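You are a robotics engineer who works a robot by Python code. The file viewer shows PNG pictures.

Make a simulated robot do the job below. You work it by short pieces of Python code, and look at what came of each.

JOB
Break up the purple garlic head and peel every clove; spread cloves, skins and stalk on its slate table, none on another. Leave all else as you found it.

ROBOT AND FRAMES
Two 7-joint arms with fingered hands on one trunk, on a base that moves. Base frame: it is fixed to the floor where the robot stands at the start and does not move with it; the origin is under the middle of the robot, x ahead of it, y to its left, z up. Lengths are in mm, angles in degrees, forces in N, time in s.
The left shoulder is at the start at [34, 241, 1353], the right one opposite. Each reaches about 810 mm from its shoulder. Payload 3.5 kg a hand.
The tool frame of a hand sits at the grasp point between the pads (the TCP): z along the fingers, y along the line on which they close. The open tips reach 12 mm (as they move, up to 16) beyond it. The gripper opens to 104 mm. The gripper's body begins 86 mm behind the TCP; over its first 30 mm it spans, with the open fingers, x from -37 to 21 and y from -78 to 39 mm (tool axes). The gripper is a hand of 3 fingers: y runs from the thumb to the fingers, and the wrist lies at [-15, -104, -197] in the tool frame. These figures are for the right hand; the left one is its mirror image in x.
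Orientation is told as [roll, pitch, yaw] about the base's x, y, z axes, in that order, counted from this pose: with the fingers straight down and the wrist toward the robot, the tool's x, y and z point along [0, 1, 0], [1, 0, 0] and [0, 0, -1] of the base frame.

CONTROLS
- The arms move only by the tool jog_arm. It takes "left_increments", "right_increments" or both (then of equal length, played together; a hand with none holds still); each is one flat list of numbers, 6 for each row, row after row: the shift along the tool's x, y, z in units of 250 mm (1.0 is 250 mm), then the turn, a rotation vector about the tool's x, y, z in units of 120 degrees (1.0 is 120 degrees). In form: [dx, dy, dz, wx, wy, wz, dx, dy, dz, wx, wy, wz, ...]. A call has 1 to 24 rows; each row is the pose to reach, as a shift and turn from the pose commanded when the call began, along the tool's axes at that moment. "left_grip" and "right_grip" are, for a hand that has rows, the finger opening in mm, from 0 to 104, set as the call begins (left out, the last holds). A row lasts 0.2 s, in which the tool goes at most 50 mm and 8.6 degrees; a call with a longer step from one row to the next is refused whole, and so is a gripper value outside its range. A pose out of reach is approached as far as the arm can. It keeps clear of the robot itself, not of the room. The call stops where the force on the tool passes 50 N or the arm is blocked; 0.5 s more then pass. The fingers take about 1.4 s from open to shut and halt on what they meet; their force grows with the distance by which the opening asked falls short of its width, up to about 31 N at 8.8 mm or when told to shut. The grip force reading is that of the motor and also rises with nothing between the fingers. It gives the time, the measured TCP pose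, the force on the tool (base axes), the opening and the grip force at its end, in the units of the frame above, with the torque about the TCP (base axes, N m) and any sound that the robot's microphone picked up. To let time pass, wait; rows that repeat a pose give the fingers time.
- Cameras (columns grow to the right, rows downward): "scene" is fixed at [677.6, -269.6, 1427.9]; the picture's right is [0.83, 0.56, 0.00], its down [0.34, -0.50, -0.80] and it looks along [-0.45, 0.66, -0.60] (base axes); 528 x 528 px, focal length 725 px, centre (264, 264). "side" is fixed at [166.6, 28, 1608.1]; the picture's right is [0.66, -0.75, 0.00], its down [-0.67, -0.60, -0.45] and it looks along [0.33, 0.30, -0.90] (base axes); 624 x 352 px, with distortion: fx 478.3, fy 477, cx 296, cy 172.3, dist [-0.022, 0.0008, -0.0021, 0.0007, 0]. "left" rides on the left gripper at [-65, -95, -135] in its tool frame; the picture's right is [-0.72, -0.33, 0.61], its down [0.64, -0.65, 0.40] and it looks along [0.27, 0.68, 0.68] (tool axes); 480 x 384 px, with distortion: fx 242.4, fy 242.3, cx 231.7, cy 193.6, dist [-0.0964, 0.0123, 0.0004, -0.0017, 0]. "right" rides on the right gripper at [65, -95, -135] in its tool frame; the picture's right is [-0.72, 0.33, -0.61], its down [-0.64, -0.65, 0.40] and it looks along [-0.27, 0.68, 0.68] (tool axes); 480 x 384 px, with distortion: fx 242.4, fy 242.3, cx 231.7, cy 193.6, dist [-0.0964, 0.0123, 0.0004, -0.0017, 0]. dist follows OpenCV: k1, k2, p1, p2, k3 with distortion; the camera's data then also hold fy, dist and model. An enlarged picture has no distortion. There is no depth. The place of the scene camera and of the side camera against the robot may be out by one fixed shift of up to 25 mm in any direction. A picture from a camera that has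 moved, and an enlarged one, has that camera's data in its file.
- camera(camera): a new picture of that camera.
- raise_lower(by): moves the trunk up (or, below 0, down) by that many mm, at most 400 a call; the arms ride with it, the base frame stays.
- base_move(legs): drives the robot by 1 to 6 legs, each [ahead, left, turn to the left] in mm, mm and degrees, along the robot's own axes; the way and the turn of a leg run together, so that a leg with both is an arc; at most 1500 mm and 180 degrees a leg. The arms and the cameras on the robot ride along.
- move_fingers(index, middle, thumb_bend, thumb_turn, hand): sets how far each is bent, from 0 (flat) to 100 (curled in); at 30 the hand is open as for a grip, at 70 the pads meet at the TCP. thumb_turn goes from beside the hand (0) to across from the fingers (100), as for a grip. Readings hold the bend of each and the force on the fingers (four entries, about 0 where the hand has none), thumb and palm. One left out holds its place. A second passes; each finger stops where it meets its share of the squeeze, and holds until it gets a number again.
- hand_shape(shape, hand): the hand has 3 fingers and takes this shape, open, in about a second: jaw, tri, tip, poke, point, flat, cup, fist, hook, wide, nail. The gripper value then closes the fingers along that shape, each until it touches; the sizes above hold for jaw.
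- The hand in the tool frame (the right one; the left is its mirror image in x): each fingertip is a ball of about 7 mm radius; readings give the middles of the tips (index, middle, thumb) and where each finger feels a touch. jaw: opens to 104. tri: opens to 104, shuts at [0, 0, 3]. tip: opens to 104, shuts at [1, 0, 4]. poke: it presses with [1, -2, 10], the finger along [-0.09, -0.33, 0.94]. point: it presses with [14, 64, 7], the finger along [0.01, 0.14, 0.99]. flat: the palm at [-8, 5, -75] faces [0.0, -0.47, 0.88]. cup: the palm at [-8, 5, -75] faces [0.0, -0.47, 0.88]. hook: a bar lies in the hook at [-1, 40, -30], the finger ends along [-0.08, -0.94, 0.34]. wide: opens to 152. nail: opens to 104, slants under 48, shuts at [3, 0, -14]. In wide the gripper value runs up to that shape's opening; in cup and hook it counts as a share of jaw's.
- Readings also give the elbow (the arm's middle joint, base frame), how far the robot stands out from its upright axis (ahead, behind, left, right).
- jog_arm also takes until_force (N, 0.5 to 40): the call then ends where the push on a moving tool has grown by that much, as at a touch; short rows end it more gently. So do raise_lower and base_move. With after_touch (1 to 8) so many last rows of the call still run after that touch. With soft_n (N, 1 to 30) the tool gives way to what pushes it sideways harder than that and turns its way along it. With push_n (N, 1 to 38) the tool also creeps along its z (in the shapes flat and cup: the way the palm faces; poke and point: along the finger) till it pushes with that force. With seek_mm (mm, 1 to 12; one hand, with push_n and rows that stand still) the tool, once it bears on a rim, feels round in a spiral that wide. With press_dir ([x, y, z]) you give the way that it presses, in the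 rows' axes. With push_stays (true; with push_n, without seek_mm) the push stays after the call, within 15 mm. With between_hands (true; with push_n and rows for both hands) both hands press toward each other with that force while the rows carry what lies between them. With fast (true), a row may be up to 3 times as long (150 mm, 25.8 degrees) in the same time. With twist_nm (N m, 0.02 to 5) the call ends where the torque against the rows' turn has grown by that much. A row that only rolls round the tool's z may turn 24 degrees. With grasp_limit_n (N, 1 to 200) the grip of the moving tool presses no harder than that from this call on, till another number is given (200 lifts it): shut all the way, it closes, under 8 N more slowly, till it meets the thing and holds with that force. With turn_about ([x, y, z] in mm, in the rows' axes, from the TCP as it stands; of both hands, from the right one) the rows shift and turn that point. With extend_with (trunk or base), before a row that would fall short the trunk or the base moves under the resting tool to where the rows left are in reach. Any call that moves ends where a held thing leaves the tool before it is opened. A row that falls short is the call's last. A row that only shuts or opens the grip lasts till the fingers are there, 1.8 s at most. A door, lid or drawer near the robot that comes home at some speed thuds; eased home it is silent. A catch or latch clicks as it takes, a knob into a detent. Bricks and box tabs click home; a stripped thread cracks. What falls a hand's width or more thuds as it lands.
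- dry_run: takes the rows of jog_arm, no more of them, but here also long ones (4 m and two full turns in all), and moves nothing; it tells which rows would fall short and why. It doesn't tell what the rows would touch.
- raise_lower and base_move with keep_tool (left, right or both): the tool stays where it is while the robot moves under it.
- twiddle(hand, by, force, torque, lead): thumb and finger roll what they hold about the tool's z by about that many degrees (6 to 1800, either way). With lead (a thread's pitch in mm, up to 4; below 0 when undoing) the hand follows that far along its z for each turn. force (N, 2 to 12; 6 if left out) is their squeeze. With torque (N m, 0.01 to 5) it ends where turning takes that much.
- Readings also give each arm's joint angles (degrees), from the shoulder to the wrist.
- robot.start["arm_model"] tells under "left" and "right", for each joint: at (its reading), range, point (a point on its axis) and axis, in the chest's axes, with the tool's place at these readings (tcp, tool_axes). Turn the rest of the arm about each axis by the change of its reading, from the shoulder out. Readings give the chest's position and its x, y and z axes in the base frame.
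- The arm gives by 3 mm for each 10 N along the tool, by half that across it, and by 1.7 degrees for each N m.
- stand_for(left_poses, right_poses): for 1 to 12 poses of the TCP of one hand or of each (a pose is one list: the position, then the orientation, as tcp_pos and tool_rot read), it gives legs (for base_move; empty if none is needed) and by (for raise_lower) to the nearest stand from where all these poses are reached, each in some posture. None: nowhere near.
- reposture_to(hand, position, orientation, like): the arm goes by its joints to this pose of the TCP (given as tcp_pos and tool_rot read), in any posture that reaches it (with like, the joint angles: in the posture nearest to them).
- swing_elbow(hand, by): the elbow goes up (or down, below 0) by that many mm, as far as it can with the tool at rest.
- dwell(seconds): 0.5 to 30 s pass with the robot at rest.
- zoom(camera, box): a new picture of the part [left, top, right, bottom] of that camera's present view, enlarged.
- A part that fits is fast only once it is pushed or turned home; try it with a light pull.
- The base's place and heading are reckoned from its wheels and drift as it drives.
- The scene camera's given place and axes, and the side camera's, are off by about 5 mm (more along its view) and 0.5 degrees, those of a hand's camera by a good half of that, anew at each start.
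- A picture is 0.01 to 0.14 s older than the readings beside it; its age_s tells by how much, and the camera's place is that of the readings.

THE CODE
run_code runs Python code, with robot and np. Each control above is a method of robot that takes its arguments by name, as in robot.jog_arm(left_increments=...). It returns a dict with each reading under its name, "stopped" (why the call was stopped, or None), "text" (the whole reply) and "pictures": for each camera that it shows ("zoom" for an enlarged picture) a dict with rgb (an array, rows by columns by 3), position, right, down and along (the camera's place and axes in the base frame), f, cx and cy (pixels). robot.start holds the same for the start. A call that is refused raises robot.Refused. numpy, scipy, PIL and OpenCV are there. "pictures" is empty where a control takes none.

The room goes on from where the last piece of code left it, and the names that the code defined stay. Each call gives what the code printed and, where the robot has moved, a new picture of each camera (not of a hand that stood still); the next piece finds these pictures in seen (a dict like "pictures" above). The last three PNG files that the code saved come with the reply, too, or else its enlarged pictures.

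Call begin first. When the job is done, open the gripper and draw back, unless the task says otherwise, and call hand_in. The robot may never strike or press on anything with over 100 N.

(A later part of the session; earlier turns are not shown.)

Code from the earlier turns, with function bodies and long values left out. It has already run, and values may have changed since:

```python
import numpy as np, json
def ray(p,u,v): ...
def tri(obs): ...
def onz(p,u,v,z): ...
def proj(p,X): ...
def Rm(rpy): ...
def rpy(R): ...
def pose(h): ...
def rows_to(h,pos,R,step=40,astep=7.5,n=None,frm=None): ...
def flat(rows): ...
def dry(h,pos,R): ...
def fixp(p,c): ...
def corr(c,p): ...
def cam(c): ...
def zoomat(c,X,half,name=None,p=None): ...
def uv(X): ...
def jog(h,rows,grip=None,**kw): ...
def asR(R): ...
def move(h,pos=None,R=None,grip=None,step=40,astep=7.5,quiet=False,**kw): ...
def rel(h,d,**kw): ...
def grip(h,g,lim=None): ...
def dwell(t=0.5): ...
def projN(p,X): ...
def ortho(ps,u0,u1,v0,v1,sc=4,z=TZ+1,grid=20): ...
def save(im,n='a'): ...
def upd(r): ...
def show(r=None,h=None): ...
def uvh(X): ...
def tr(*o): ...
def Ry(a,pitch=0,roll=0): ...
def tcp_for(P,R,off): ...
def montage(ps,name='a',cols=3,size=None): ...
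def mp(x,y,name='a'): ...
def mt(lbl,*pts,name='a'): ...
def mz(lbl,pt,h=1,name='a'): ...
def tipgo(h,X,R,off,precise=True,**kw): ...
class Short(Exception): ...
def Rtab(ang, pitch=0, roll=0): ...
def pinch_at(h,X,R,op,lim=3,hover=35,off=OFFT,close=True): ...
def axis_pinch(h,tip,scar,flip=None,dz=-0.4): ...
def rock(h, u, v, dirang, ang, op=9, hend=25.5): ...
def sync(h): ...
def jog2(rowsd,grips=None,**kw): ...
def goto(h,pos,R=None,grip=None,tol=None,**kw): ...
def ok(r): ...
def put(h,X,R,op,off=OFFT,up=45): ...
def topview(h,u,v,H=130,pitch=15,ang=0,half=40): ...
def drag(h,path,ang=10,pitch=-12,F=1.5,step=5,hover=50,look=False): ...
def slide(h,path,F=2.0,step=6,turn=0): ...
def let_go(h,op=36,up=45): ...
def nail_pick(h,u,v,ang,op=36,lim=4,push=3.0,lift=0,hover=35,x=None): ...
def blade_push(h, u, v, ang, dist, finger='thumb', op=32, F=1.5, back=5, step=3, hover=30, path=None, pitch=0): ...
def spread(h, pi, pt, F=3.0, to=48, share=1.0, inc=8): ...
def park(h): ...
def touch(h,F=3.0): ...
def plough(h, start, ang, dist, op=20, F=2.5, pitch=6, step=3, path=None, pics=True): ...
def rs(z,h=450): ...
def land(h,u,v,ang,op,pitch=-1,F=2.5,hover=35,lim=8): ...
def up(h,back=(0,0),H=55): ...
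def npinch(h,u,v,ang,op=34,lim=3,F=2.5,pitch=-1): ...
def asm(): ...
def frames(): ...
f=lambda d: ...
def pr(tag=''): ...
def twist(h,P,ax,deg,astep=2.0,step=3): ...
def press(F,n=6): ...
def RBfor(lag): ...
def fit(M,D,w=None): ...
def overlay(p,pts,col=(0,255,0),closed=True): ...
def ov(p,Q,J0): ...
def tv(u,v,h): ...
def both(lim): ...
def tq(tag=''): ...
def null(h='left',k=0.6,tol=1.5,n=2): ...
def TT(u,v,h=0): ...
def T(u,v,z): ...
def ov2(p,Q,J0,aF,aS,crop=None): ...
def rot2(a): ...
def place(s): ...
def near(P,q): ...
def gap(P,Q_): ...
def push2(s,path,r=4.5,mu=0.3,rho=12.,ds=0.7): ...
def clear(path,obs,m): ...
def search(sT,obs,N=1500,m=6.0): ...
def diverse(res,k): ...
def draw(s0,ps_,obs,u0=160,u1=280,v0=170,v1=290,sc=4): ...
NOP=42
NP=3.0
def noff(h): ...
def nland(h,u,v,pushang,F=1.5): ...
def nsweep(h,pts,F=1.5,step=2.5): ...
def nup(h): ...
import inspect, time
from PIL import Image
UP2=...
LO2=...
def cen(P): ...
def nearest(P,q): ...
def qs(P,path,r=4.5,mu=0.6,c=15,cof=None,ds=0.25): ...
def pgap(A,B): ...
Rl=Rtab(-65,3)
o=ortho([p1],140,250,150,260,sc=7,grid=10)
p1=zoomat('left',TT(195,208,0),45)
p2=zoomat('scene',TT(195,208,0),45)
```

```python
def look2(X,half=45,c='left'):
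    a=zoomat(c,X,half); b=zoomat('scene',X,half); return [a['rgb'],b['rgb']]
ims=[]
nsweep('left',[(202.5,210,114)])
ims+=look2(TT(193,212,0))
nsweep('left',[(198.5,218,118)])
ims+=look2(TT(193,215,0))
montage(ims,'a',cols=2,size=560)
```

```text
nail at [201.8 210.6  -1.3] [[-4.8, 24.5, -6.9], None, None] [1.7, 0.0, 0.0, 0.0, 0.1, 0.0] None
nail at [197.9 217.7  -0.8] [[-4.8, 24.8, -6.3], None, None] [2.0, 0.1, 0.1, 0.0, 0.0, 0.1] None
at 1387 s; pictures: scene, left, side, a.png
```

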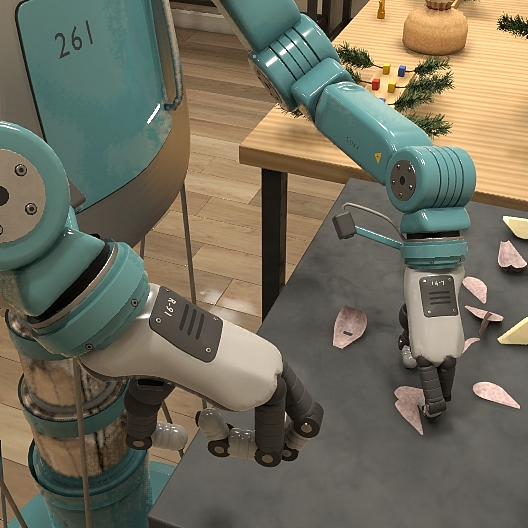

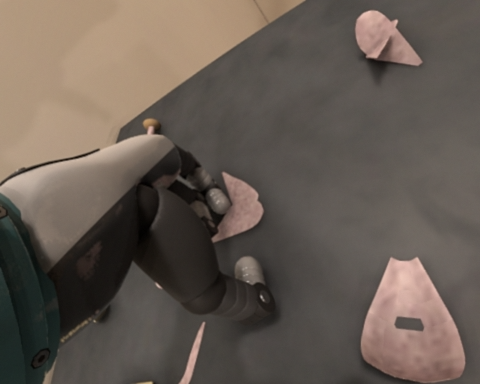

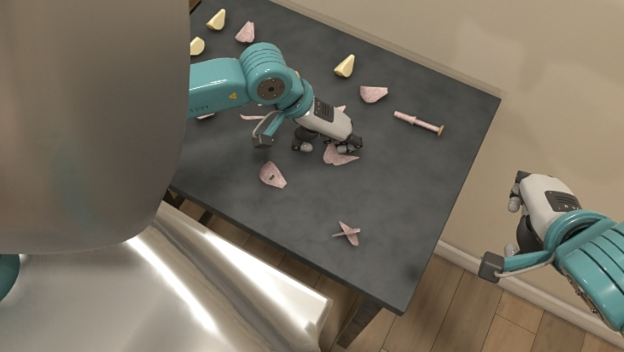

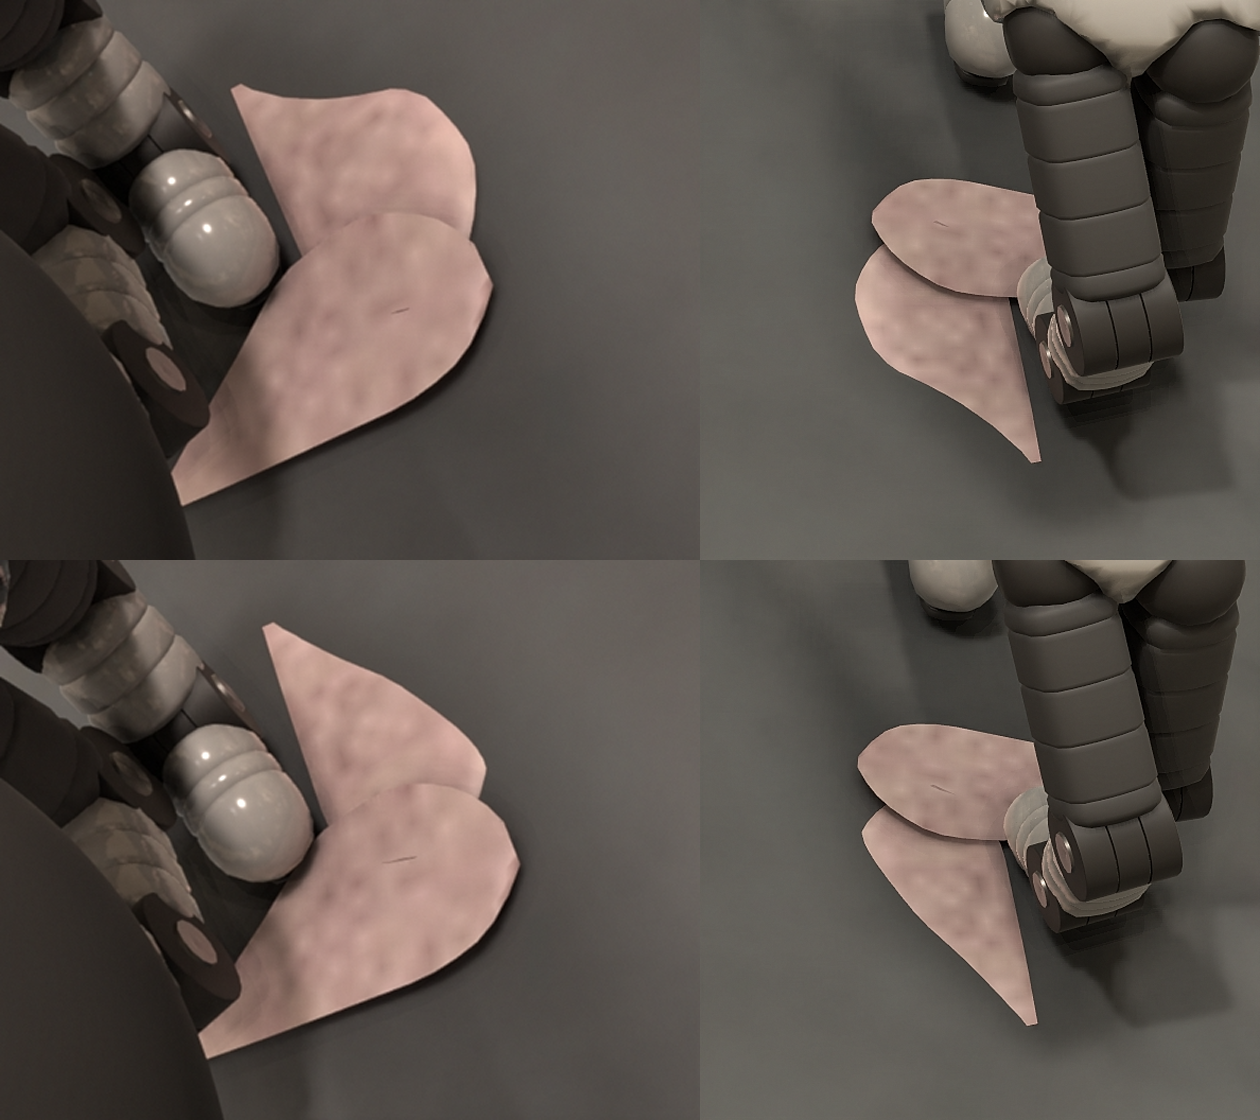

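```python
ims=[]
nsweep('left',[(196,223,120)])
ims+=look2(TT(190,218,0))
montage(ims,'a',cols=2,size=600)
```

```text
nail at [196.6 223.8  -0.4] [[-5.1, 24.5, -5.9], None, None] [0.4, 0.1, 0.0, 0.0, 0.1, 0.1] None
at 1388 s; pictures: scene, left, side, a.png
```

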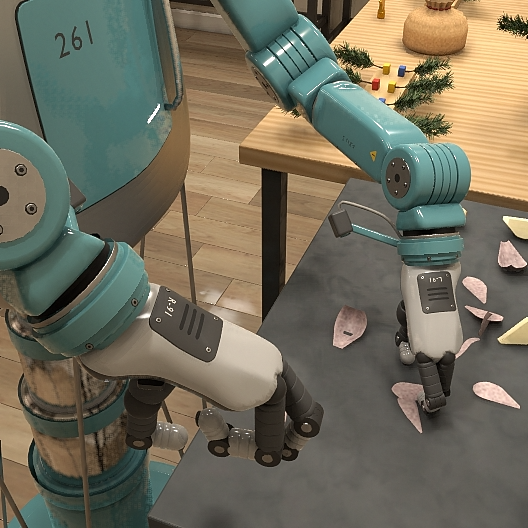

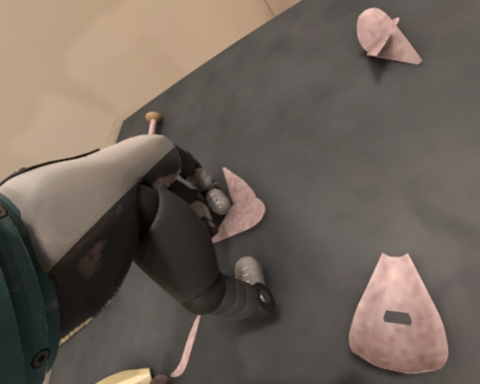

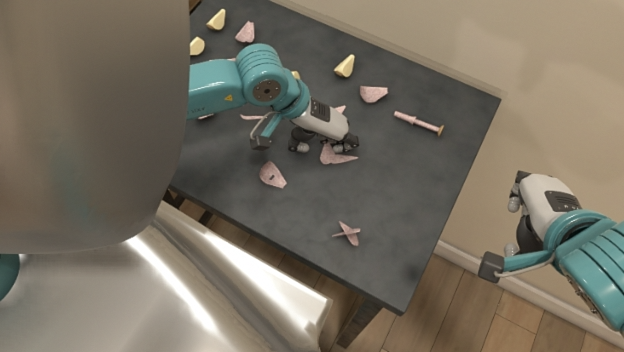

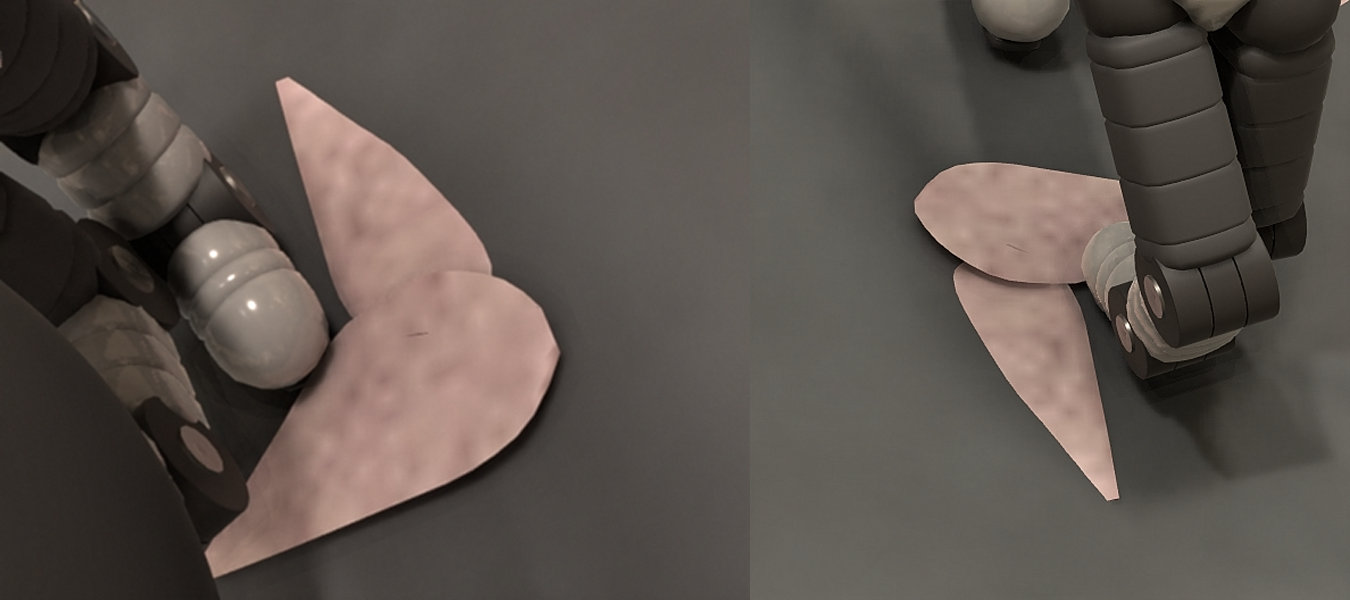

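```python
ims=[]
nsweep('left',[(191,231,125)])
ims+=look2(TT(187,222,0))
nsweep('left',[(184,239,130)])
ims+=look2(TT(185,226,0),50)
montage(ims,'a',cols=2,size=560)
```

```text
nail at [191.2 230.4  -0. ] [[-4.3, 25.1, -5.2], None, None] [1.8, 0.0, 0.1, 0.0, 0.0, 0.0] None
nail at [183.2 239.8  -0.2] [[-4.3, 25.1, -5.2], None, None] [0.1, 0.0, 0.0, 0.0, 0.0, 0.0] None
at 1391 s; pictures: scene, left, side, a.png
```

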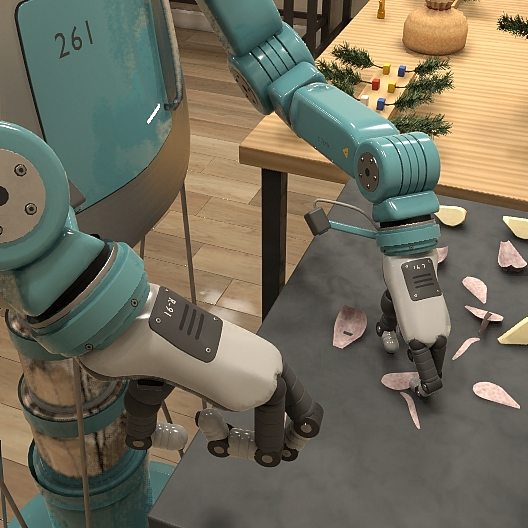

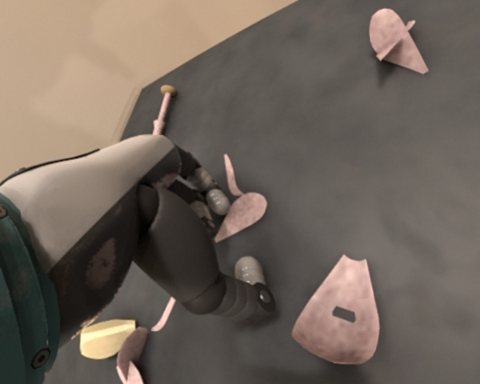

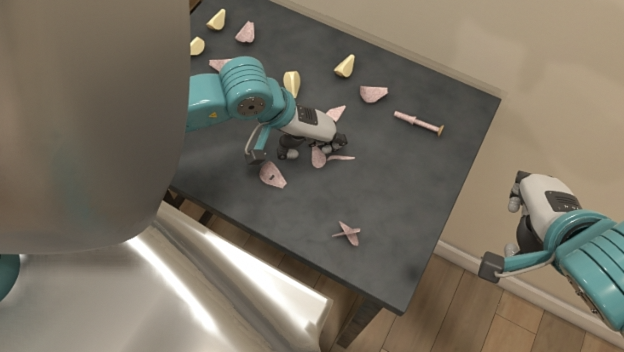

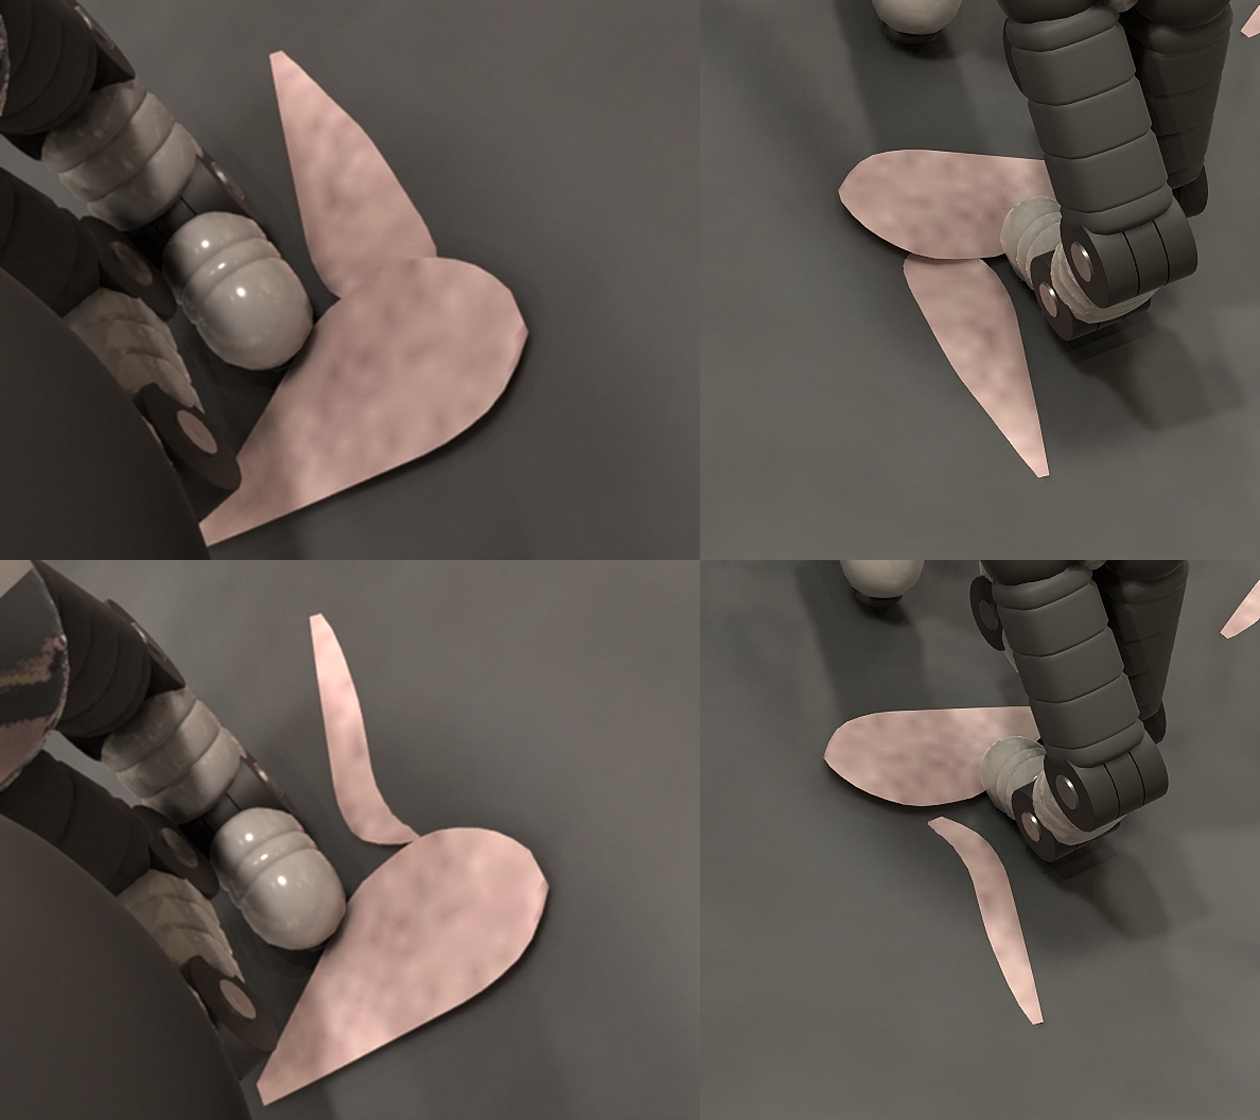

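```python
nup('left')
p1=zoomat('left',TT(175,230,0),70)
p2=zoomat('scene',TT(175,230,0),70)
o=ortho([p1,p2],90,260,150,330,sc=5,grid=10)
Image.fromarray(o).save('a.png')
```

```text
at 1393 s; pictures: scene, left, side, a.png
```

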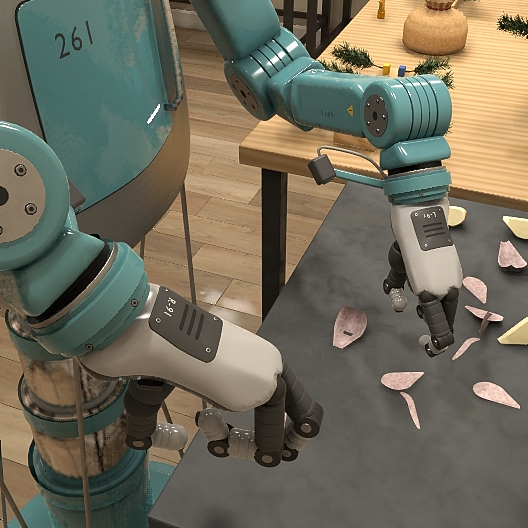

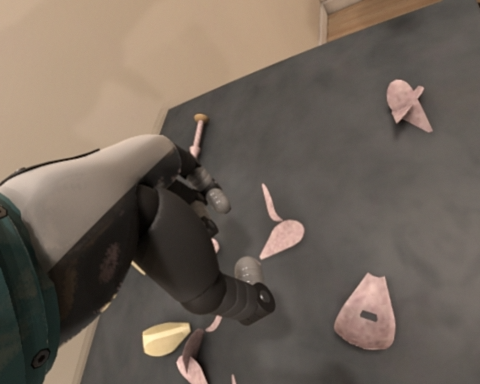

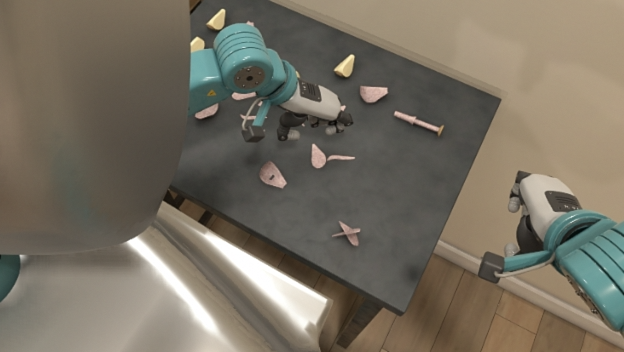

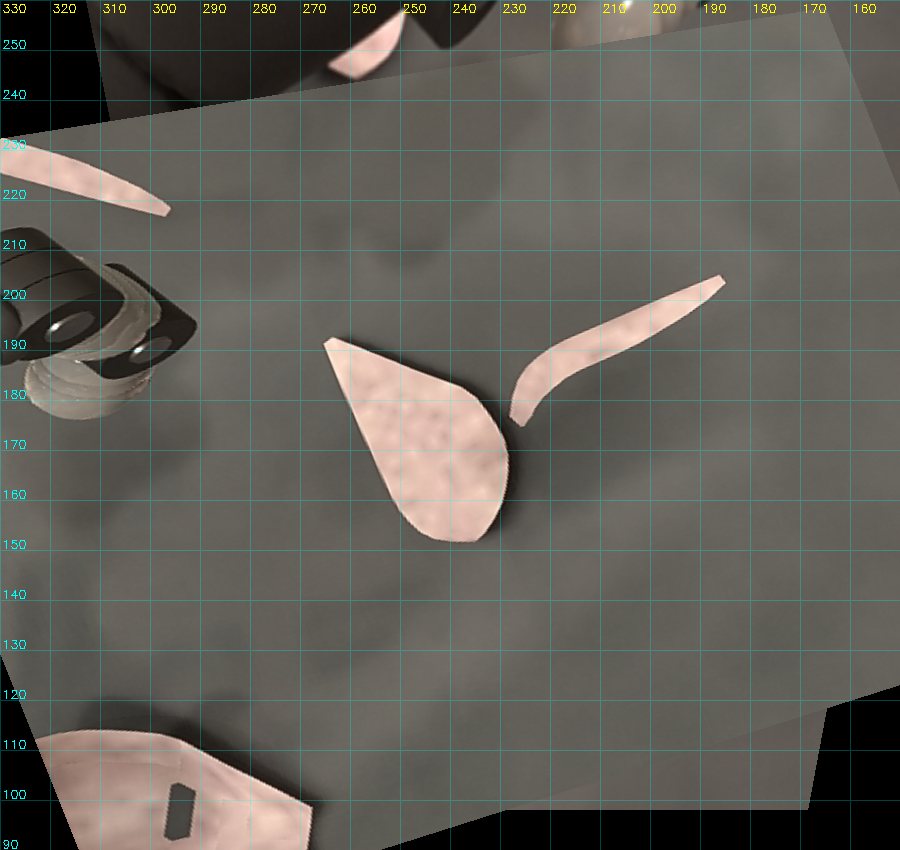

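```python
def fit(P,a0,b0,a1,b1):
    a0,b0,a1,b1=[np.array(x,float) for x in (a0,b0,a1,b1)]
    th=np.arctan2(*(b1-a1)[::-1])-np.arctan2(*(b0-a0)[::-1]); Rm=np.array([[np.cos(th),-np.sin(th)],[np.sin(th),np.cos(th)]])
    return (P-(a0+b0)/2)@Rm.T+(a1+b1)/2
UPn=fit(UP2,(220.6,234.5),(173,219),(191,263),(150.5,234))
LOn=fit(LO2,(209.7,177.4),(183.5,221.7),(203,185),(175,225))
ODD=fit(LO2,(209.7,177.4),(183.5,221.7),(216,297),(240,340))
SHL=np.array([[82,266],[100,266],[116,295],[114,322],[82,322]],float)
print(cen(UPn),LOn.min(0),pgap(UPn,LOn))
import itertools
res=[]
for u0,ang,L,bend in itertools.product((150,153,156,159),(70,80,90),(45,55),(0,15,30)):
    a=np.array([u0,218.]); d=lambda x:np.array([np.cos(np.radians(x)),np.sin(np.radians(x))])
    b=a+d(ang)*20; c_=b+d(ang+bend)*(L-20)
    g=[]
    for mu,cof,cc in ((0.3,None,15),(0.8,cen(UPn)+[-3,-2],12),(0.8,cen(UPn)+[3,2],17)):
        Q=qs(UPn,[a,b,c_],mu=mu,c=cc,cof=cof,ds=0.5); g.append(min(pgap(Q,LOn),pgap(Q,ODD),pgap(Q,SHL)))
    res.append((round(min(g)),[round(x) for x in g],u0,ang,L,bend,round(min(nearest(LOn,a+(b-a)*t_)[0] for t_ in np.linspace(0,1,8)),1)))
for r in sorted(res,reverse=True)[:12]: print(r)
```

```text
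[169.64 244.04] [166.27 183.47] 3.9723321530872058
(28, [28, 28, 28], 156, 70, 55, 30, np.float64(11.2))
(27, [30, 27, 28], 159, 90, 55, 0, np.float64(8.7))
(27, [28, 27, 27], 156, 70, 45, 30, np.float64(11.2))
(26, [28, 26, 30], 159, 90, 45, 0, np.float64(8.7))
(26, [26, 30, 26], 159, 80, 55, 15, np.float64(8.7))
(26, [26, 30, 26], 159, 80, 45, 15, np.float64(8.7))
(26, [26, 26, 29], 159, 80, 55, 30, np.float64(8.7))
(25, [28, 26, 25], 153, 70, 55, 15, np.float64(14.1))
(25, [27, 27, 25], 156, 80, 45, 0, np.float64(11.6))
(25, [25, 26, 28], 159, 80, 45, 30, np.float64(8.7))
(24, [27, 24, 26], 153, 70, 45, 15, np.float64(14.1))
(24, [26, 24, 30], 156, 80, 55, 15, np.float64(11.6))
at 1393 s; pictures: none, as the robot has not moved
```

```python
nland('left',158,218,88)
ims=look2(TT(168,240,0),50)
nsweep('left',[(160,240,88)])
ims+=look2(TT(168,250,0),50)
montage(ims,'a',cols=2,size=520)
```

```text
nail at [159.1 217.3  -0.3] [[-5.3, 24.5, -6.6], None, None] [2.7, 0.1, 0.0, 0.1, 0.0, 0.1]
nail at [160.5 238.8  -0.6] [[-5.3, 24.5, -6.6], None, None] [0.3, 0.0, 0.0, 0.1, 0.1, 0.1] None
at 1403 s; pictures: scene, left, side, a.png
```

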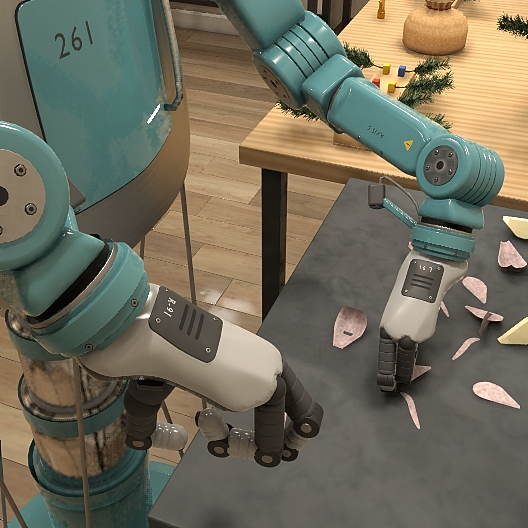

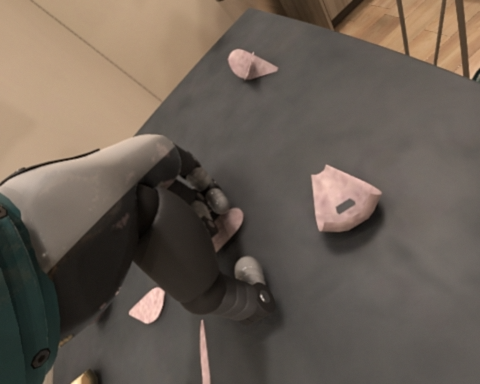

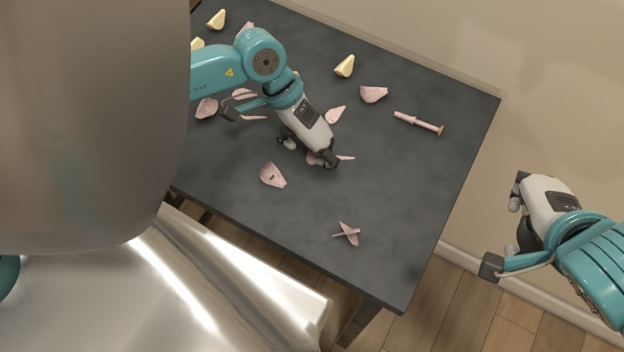

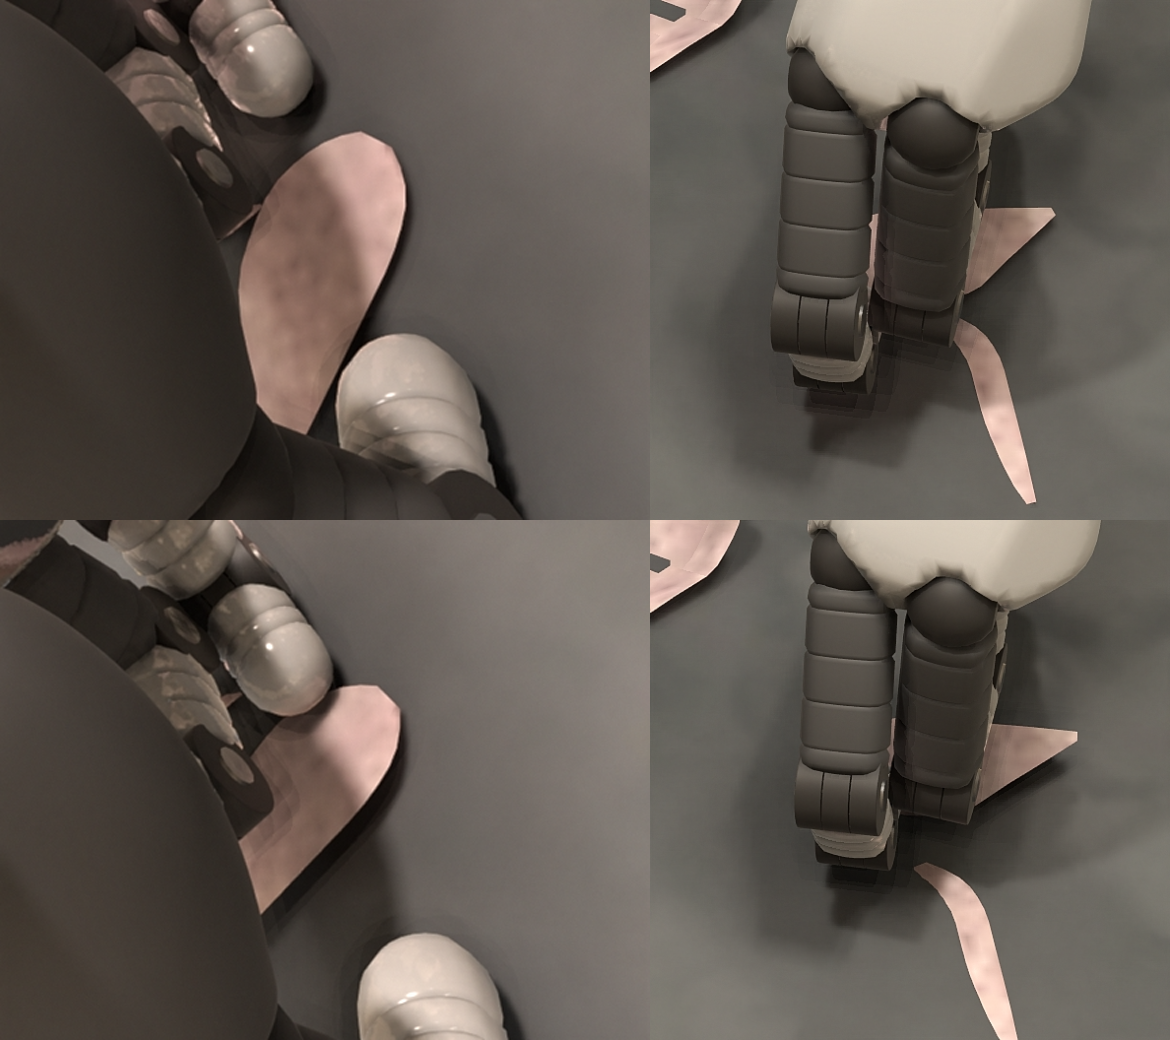

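```python
nsweep('left',[(163,265,90)])
nup('left')
goto('left',TT(190,330,150),Rtab(-60))
p1=zoomat('left',TT(175,250,0),90)
p2=zoomat('scene',TT(175,250,0),90)
o=ortho([p1,p2],80,260,150,350,sc=4.5,grid=10)
Image.fromarray(o).save('a.png')
```

```text
nail at [163.3 263.5  -1. ] [[-5.2, 25.4, -5.8], None, None] [2.4, 0.0, 0.0, 0.0, 0.0, 0.1] None
at 1409 s; pictures: scene, left, side, a.png
```

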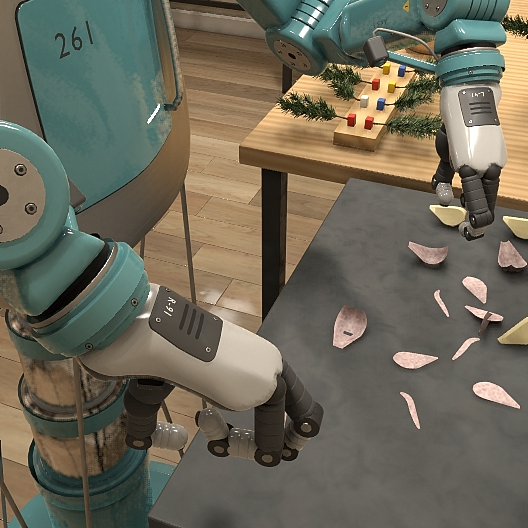

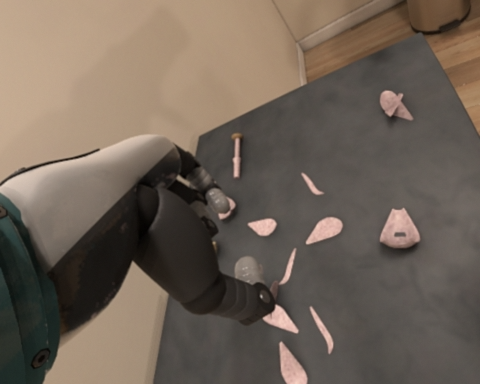

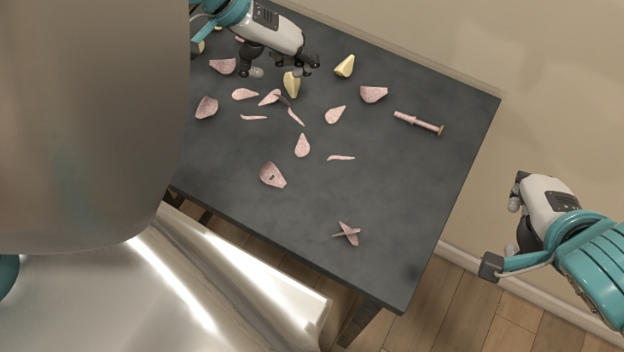

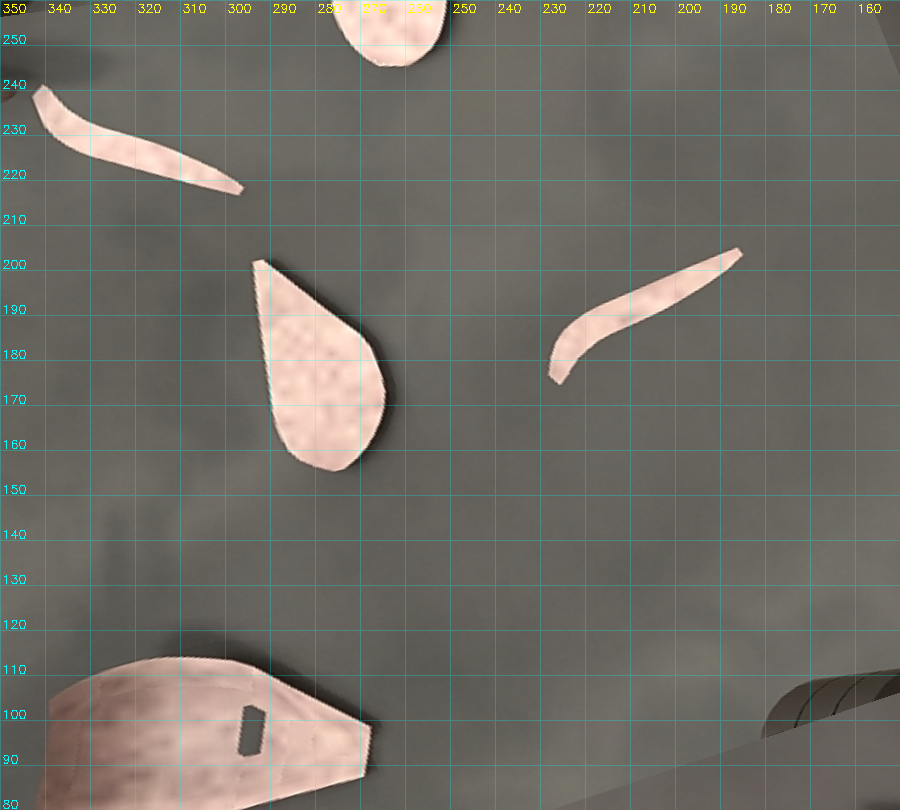

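```python
a1=zoomat('scene',TT(62,128,8),40); a2=zoomat('right',TT(62,128,8),40); a3=zoomat('side',TT(62,128,8),40)
b1=zoomat('scene',TT(240,370,8),45); b3=zoomat('side',TT(240,370,8),45); b2=zoomat('left',TT(62,128,8),40)
montage([x['rgb'] for x in (a1,a2,a3,b2,b1,b3)],'a',cols=3,size=480)
```

```text
at 1409 s; pictures: a.png
```

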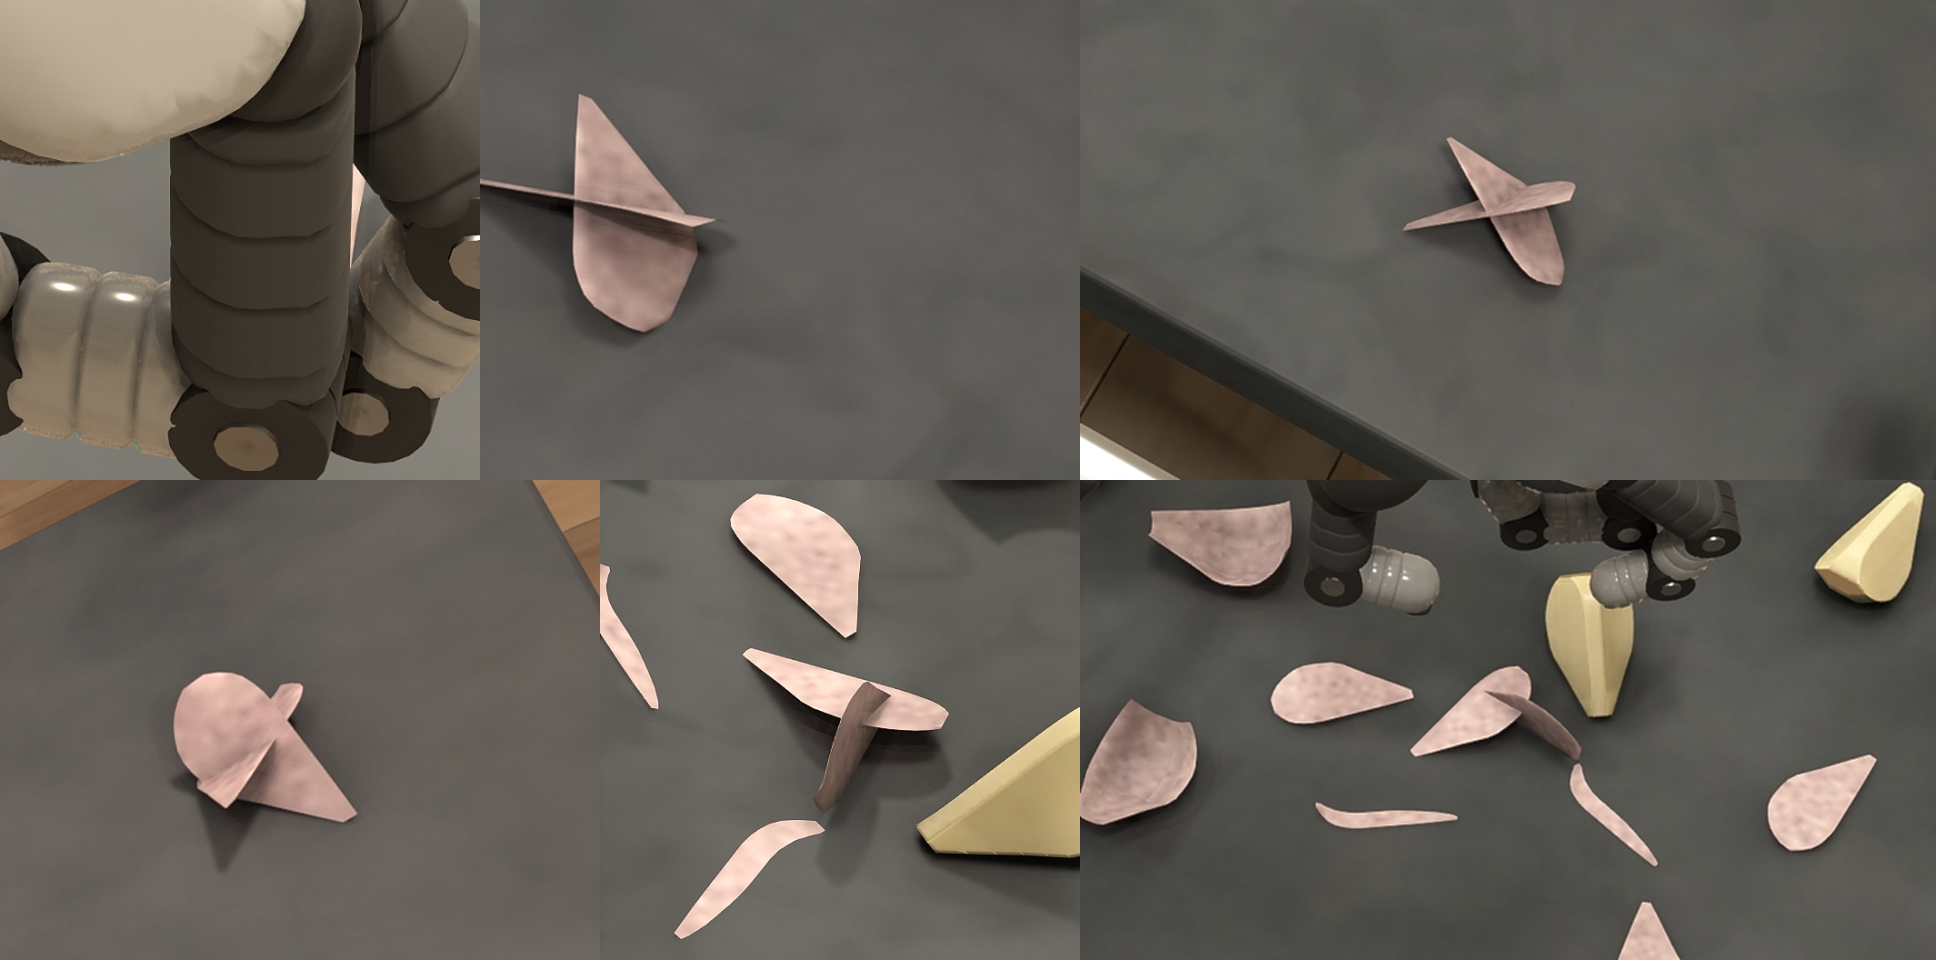

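```python
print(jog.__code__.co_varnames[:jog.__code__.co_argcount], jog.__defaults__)
nland('left',90,400,120,F=6)
t0=time.time()
def Fm(h,s):
    r=robot.dwell(seconds=s); upd(r)
    return r
r=Fm('left',1.0)
print([k for k in r.keys()])
print(r['text'][:1500])
```

```text
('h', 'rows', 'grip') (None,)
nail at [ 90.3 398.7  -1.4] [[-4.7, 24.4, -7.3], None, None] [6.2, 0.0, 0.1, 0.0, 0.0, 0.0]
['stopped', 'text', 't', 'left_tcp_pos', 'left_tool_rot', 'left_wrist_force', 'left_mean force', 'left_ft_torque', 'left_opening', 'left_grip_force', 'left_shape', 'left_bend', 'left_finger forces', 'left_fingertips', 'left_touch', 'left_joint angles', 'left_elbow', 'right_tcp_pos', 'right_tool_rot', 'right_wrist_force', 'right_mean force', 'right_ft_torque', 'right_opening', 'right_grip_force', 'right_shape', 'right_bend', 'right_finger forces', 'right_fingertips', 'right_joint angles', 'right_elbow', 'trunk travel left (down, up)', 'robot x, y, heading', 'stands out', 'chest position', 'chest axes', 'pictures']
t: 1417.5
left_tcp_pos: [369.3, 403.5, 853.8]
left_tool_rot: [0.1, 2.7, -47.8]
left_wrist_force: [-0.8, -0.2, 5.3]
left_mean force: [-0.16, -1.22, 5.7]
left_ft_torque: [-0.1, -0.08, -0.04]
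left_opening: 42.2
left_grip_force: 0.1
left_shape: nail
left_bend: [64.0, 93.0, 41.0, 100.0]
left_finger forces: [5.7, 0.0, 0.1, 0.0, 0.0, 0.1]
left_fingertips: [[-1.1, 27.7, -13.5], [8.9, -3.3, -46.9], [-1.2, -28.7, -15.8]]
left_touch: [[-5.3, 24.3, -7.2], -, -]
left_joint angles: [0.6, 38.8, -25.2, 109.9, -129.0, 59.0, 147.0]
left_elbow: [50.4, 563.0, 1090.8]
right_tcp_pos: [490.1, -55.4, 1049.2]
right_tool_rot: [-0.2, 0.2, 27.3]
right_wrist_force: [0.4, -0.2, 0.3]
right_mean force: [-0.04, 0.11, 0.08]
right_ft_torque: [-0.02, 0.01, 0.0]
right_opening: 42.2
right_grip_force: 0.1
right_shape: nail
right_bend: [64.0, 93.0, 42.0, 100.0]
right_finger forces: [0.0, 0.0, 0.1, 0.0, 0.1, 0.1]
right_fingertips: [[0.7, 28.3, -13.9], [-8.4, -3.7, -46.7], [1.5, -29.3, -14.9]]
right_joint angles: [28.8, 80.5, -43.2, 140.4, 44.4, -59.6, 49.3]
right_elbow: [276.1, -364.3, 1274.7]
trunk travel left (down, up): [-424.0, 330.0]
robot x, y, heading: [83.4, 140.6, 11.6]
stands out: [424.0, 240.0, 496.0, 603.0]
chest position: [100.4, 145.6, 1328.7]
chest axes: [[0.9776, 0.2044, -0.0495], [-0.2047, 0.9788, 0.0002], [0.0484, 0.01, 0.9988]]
at 1418 s; pictures: scene, left, side
```

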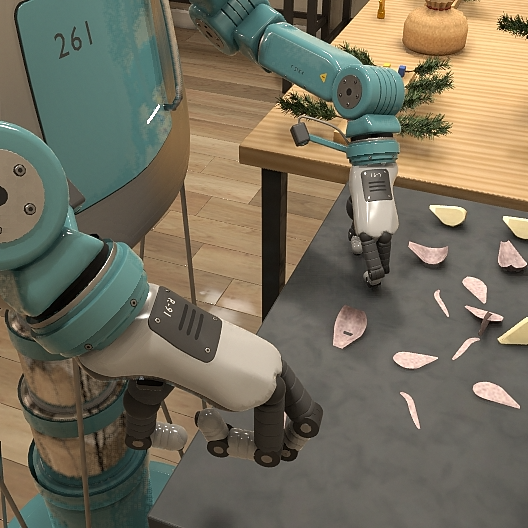

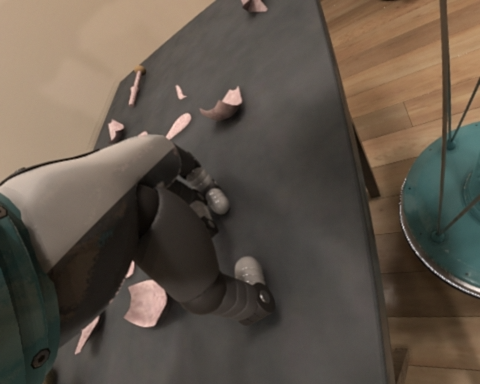

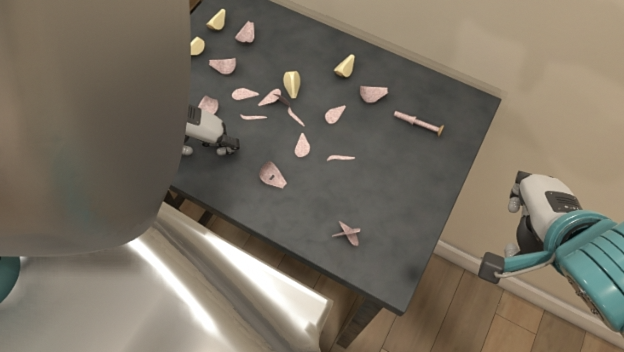

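```python
r=robot.jog_arm(left_increments=[1.5/250,0,0,0,0,0]*2); upd(r)
t0=time.time()
for s in (0.5,0.5,1,2,4,8,15):
    r=Fm('left',s); print(r['t'],r['left_mean force'],r['left_tcp_pos'],round(time.time()-t0,1))
```

```text
1418.6 [-1.69, -1.23, 5.83] [369.3, 403.6, 854.3] 0.7
1419.1 [-1.6, -1.4, 5.41] [369.3, 403.6, 854.3] 1.2
1420.1 [-2.04, -1.3, 5.54] [369.2, 403.7, 854.5] 1.9
1422.1 [-2.12, -1.08, 5.49] [369.3, 403.7, 854.4] 3.3
1426.1 [-2.04, -0.91, 5.94] [369.2, 403.8, 854.5] 6.1
1434.1 [-1.97, -0.96, 5.7] [369.3, 403.7, 854.4] 11.5
1449.1 [-2.13, -0.61, 6.35] [369.9, 403.9, 854.3] 22.4
at 1449 s; pictures: scene, side
```

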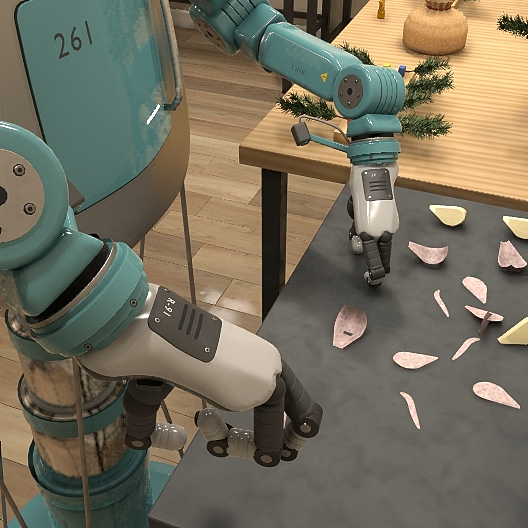

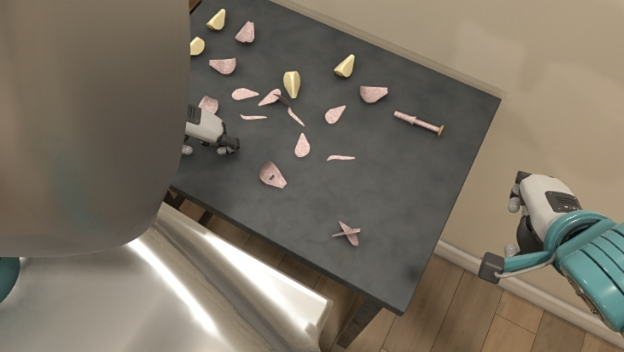

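```python
nup('left')
V3=[]
goto('left',TT(150,420,120),Rtab(-45))
X3=TT(240,370,6)
V3.append(zoomat('left',X3,38))
goto('left',TT(170,450,90),Rtab(-80))
V3.append(zoomat('left',X3,38))
goto('left',TT(150,470,100),Rtab(-10))
V3.append(zoomat('left',X3,38))
V3.append(zoomat('scene',X3,38)); V3.append(zoomat('side',X3,38)); V3.append(zoomat('right',X3,38))
montage([x['rgb'] for x in V3],'a',cols=3,size=500)
for p in V3: print(uvh(np.array(p['position'])).round(), p['rgb'].shape)
```

```text
[ 41. 445. 257.] (384, 480, 3)
[ 95. 533. 227.] (384, 480, 3)
[ 47. 432. 235.] (384, 480, 3)
[ 238. -318.  571.] (528, 528, 3)
[-199.   80.  751.] (350, 624, 3)
[-10. -15. 324.] (384, 480, 3)
at 1457 s; pictures: scene, left, side
```

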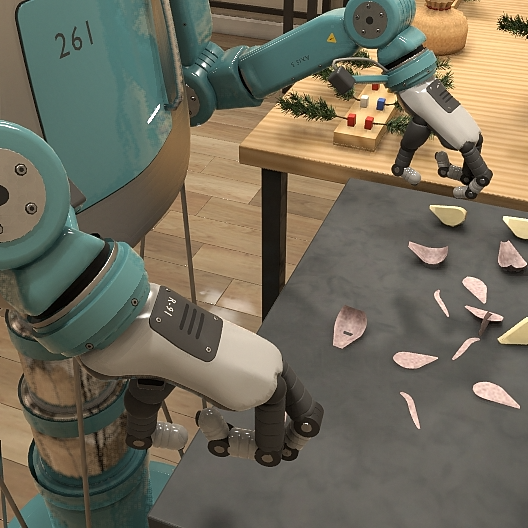

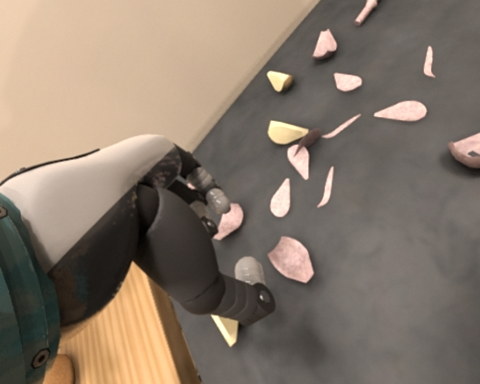

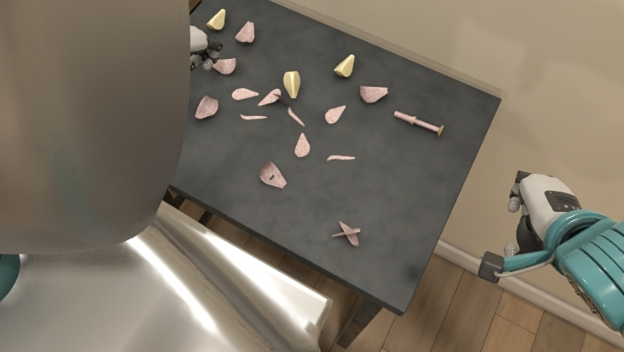

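```python
def grid_img(ps,name='a',cols=2,sc=1.5,step=50):
    from PIL import ImageDraw
    ims=[]
    for p in ps:
        im=Image.fromarray(p['rgb']); w,h=im.size; im=im.resize((int(w*sc),int(h*sc)),Image.BICUBIC); d=ImageDraw.Draw(im)
        for x in range(0,w,step): d.line([(x*sc,0),(x*sc,8)],fill=(0,255,255)); d.text((x*sc+2,8),str(x),fill=(255,255,0))
        for y in range(0,h,step): d.line([(0,y*sc),(8,y*sc)],fill=(0,255,255)); d.text((10,y*sc),str(y),fill=(255,255,0))
        ims.append(im)
    W=max(i.size[0] for i in ims);H=max(i.size[1] for i in ims)
    M=Image.new('RGB',(W*cols,H*((len(ims)+cols-1)//cols)))
    for k,i in enumerate(ims): M.paste(i,((k%cols)*W,(k//cols)*H))
    M.save(name+'.png'); return W,H
print(grid_img(V3,cols=3,sc=1))
```

```text
(624, 528)
at 1457 s; pictures: a.png
```

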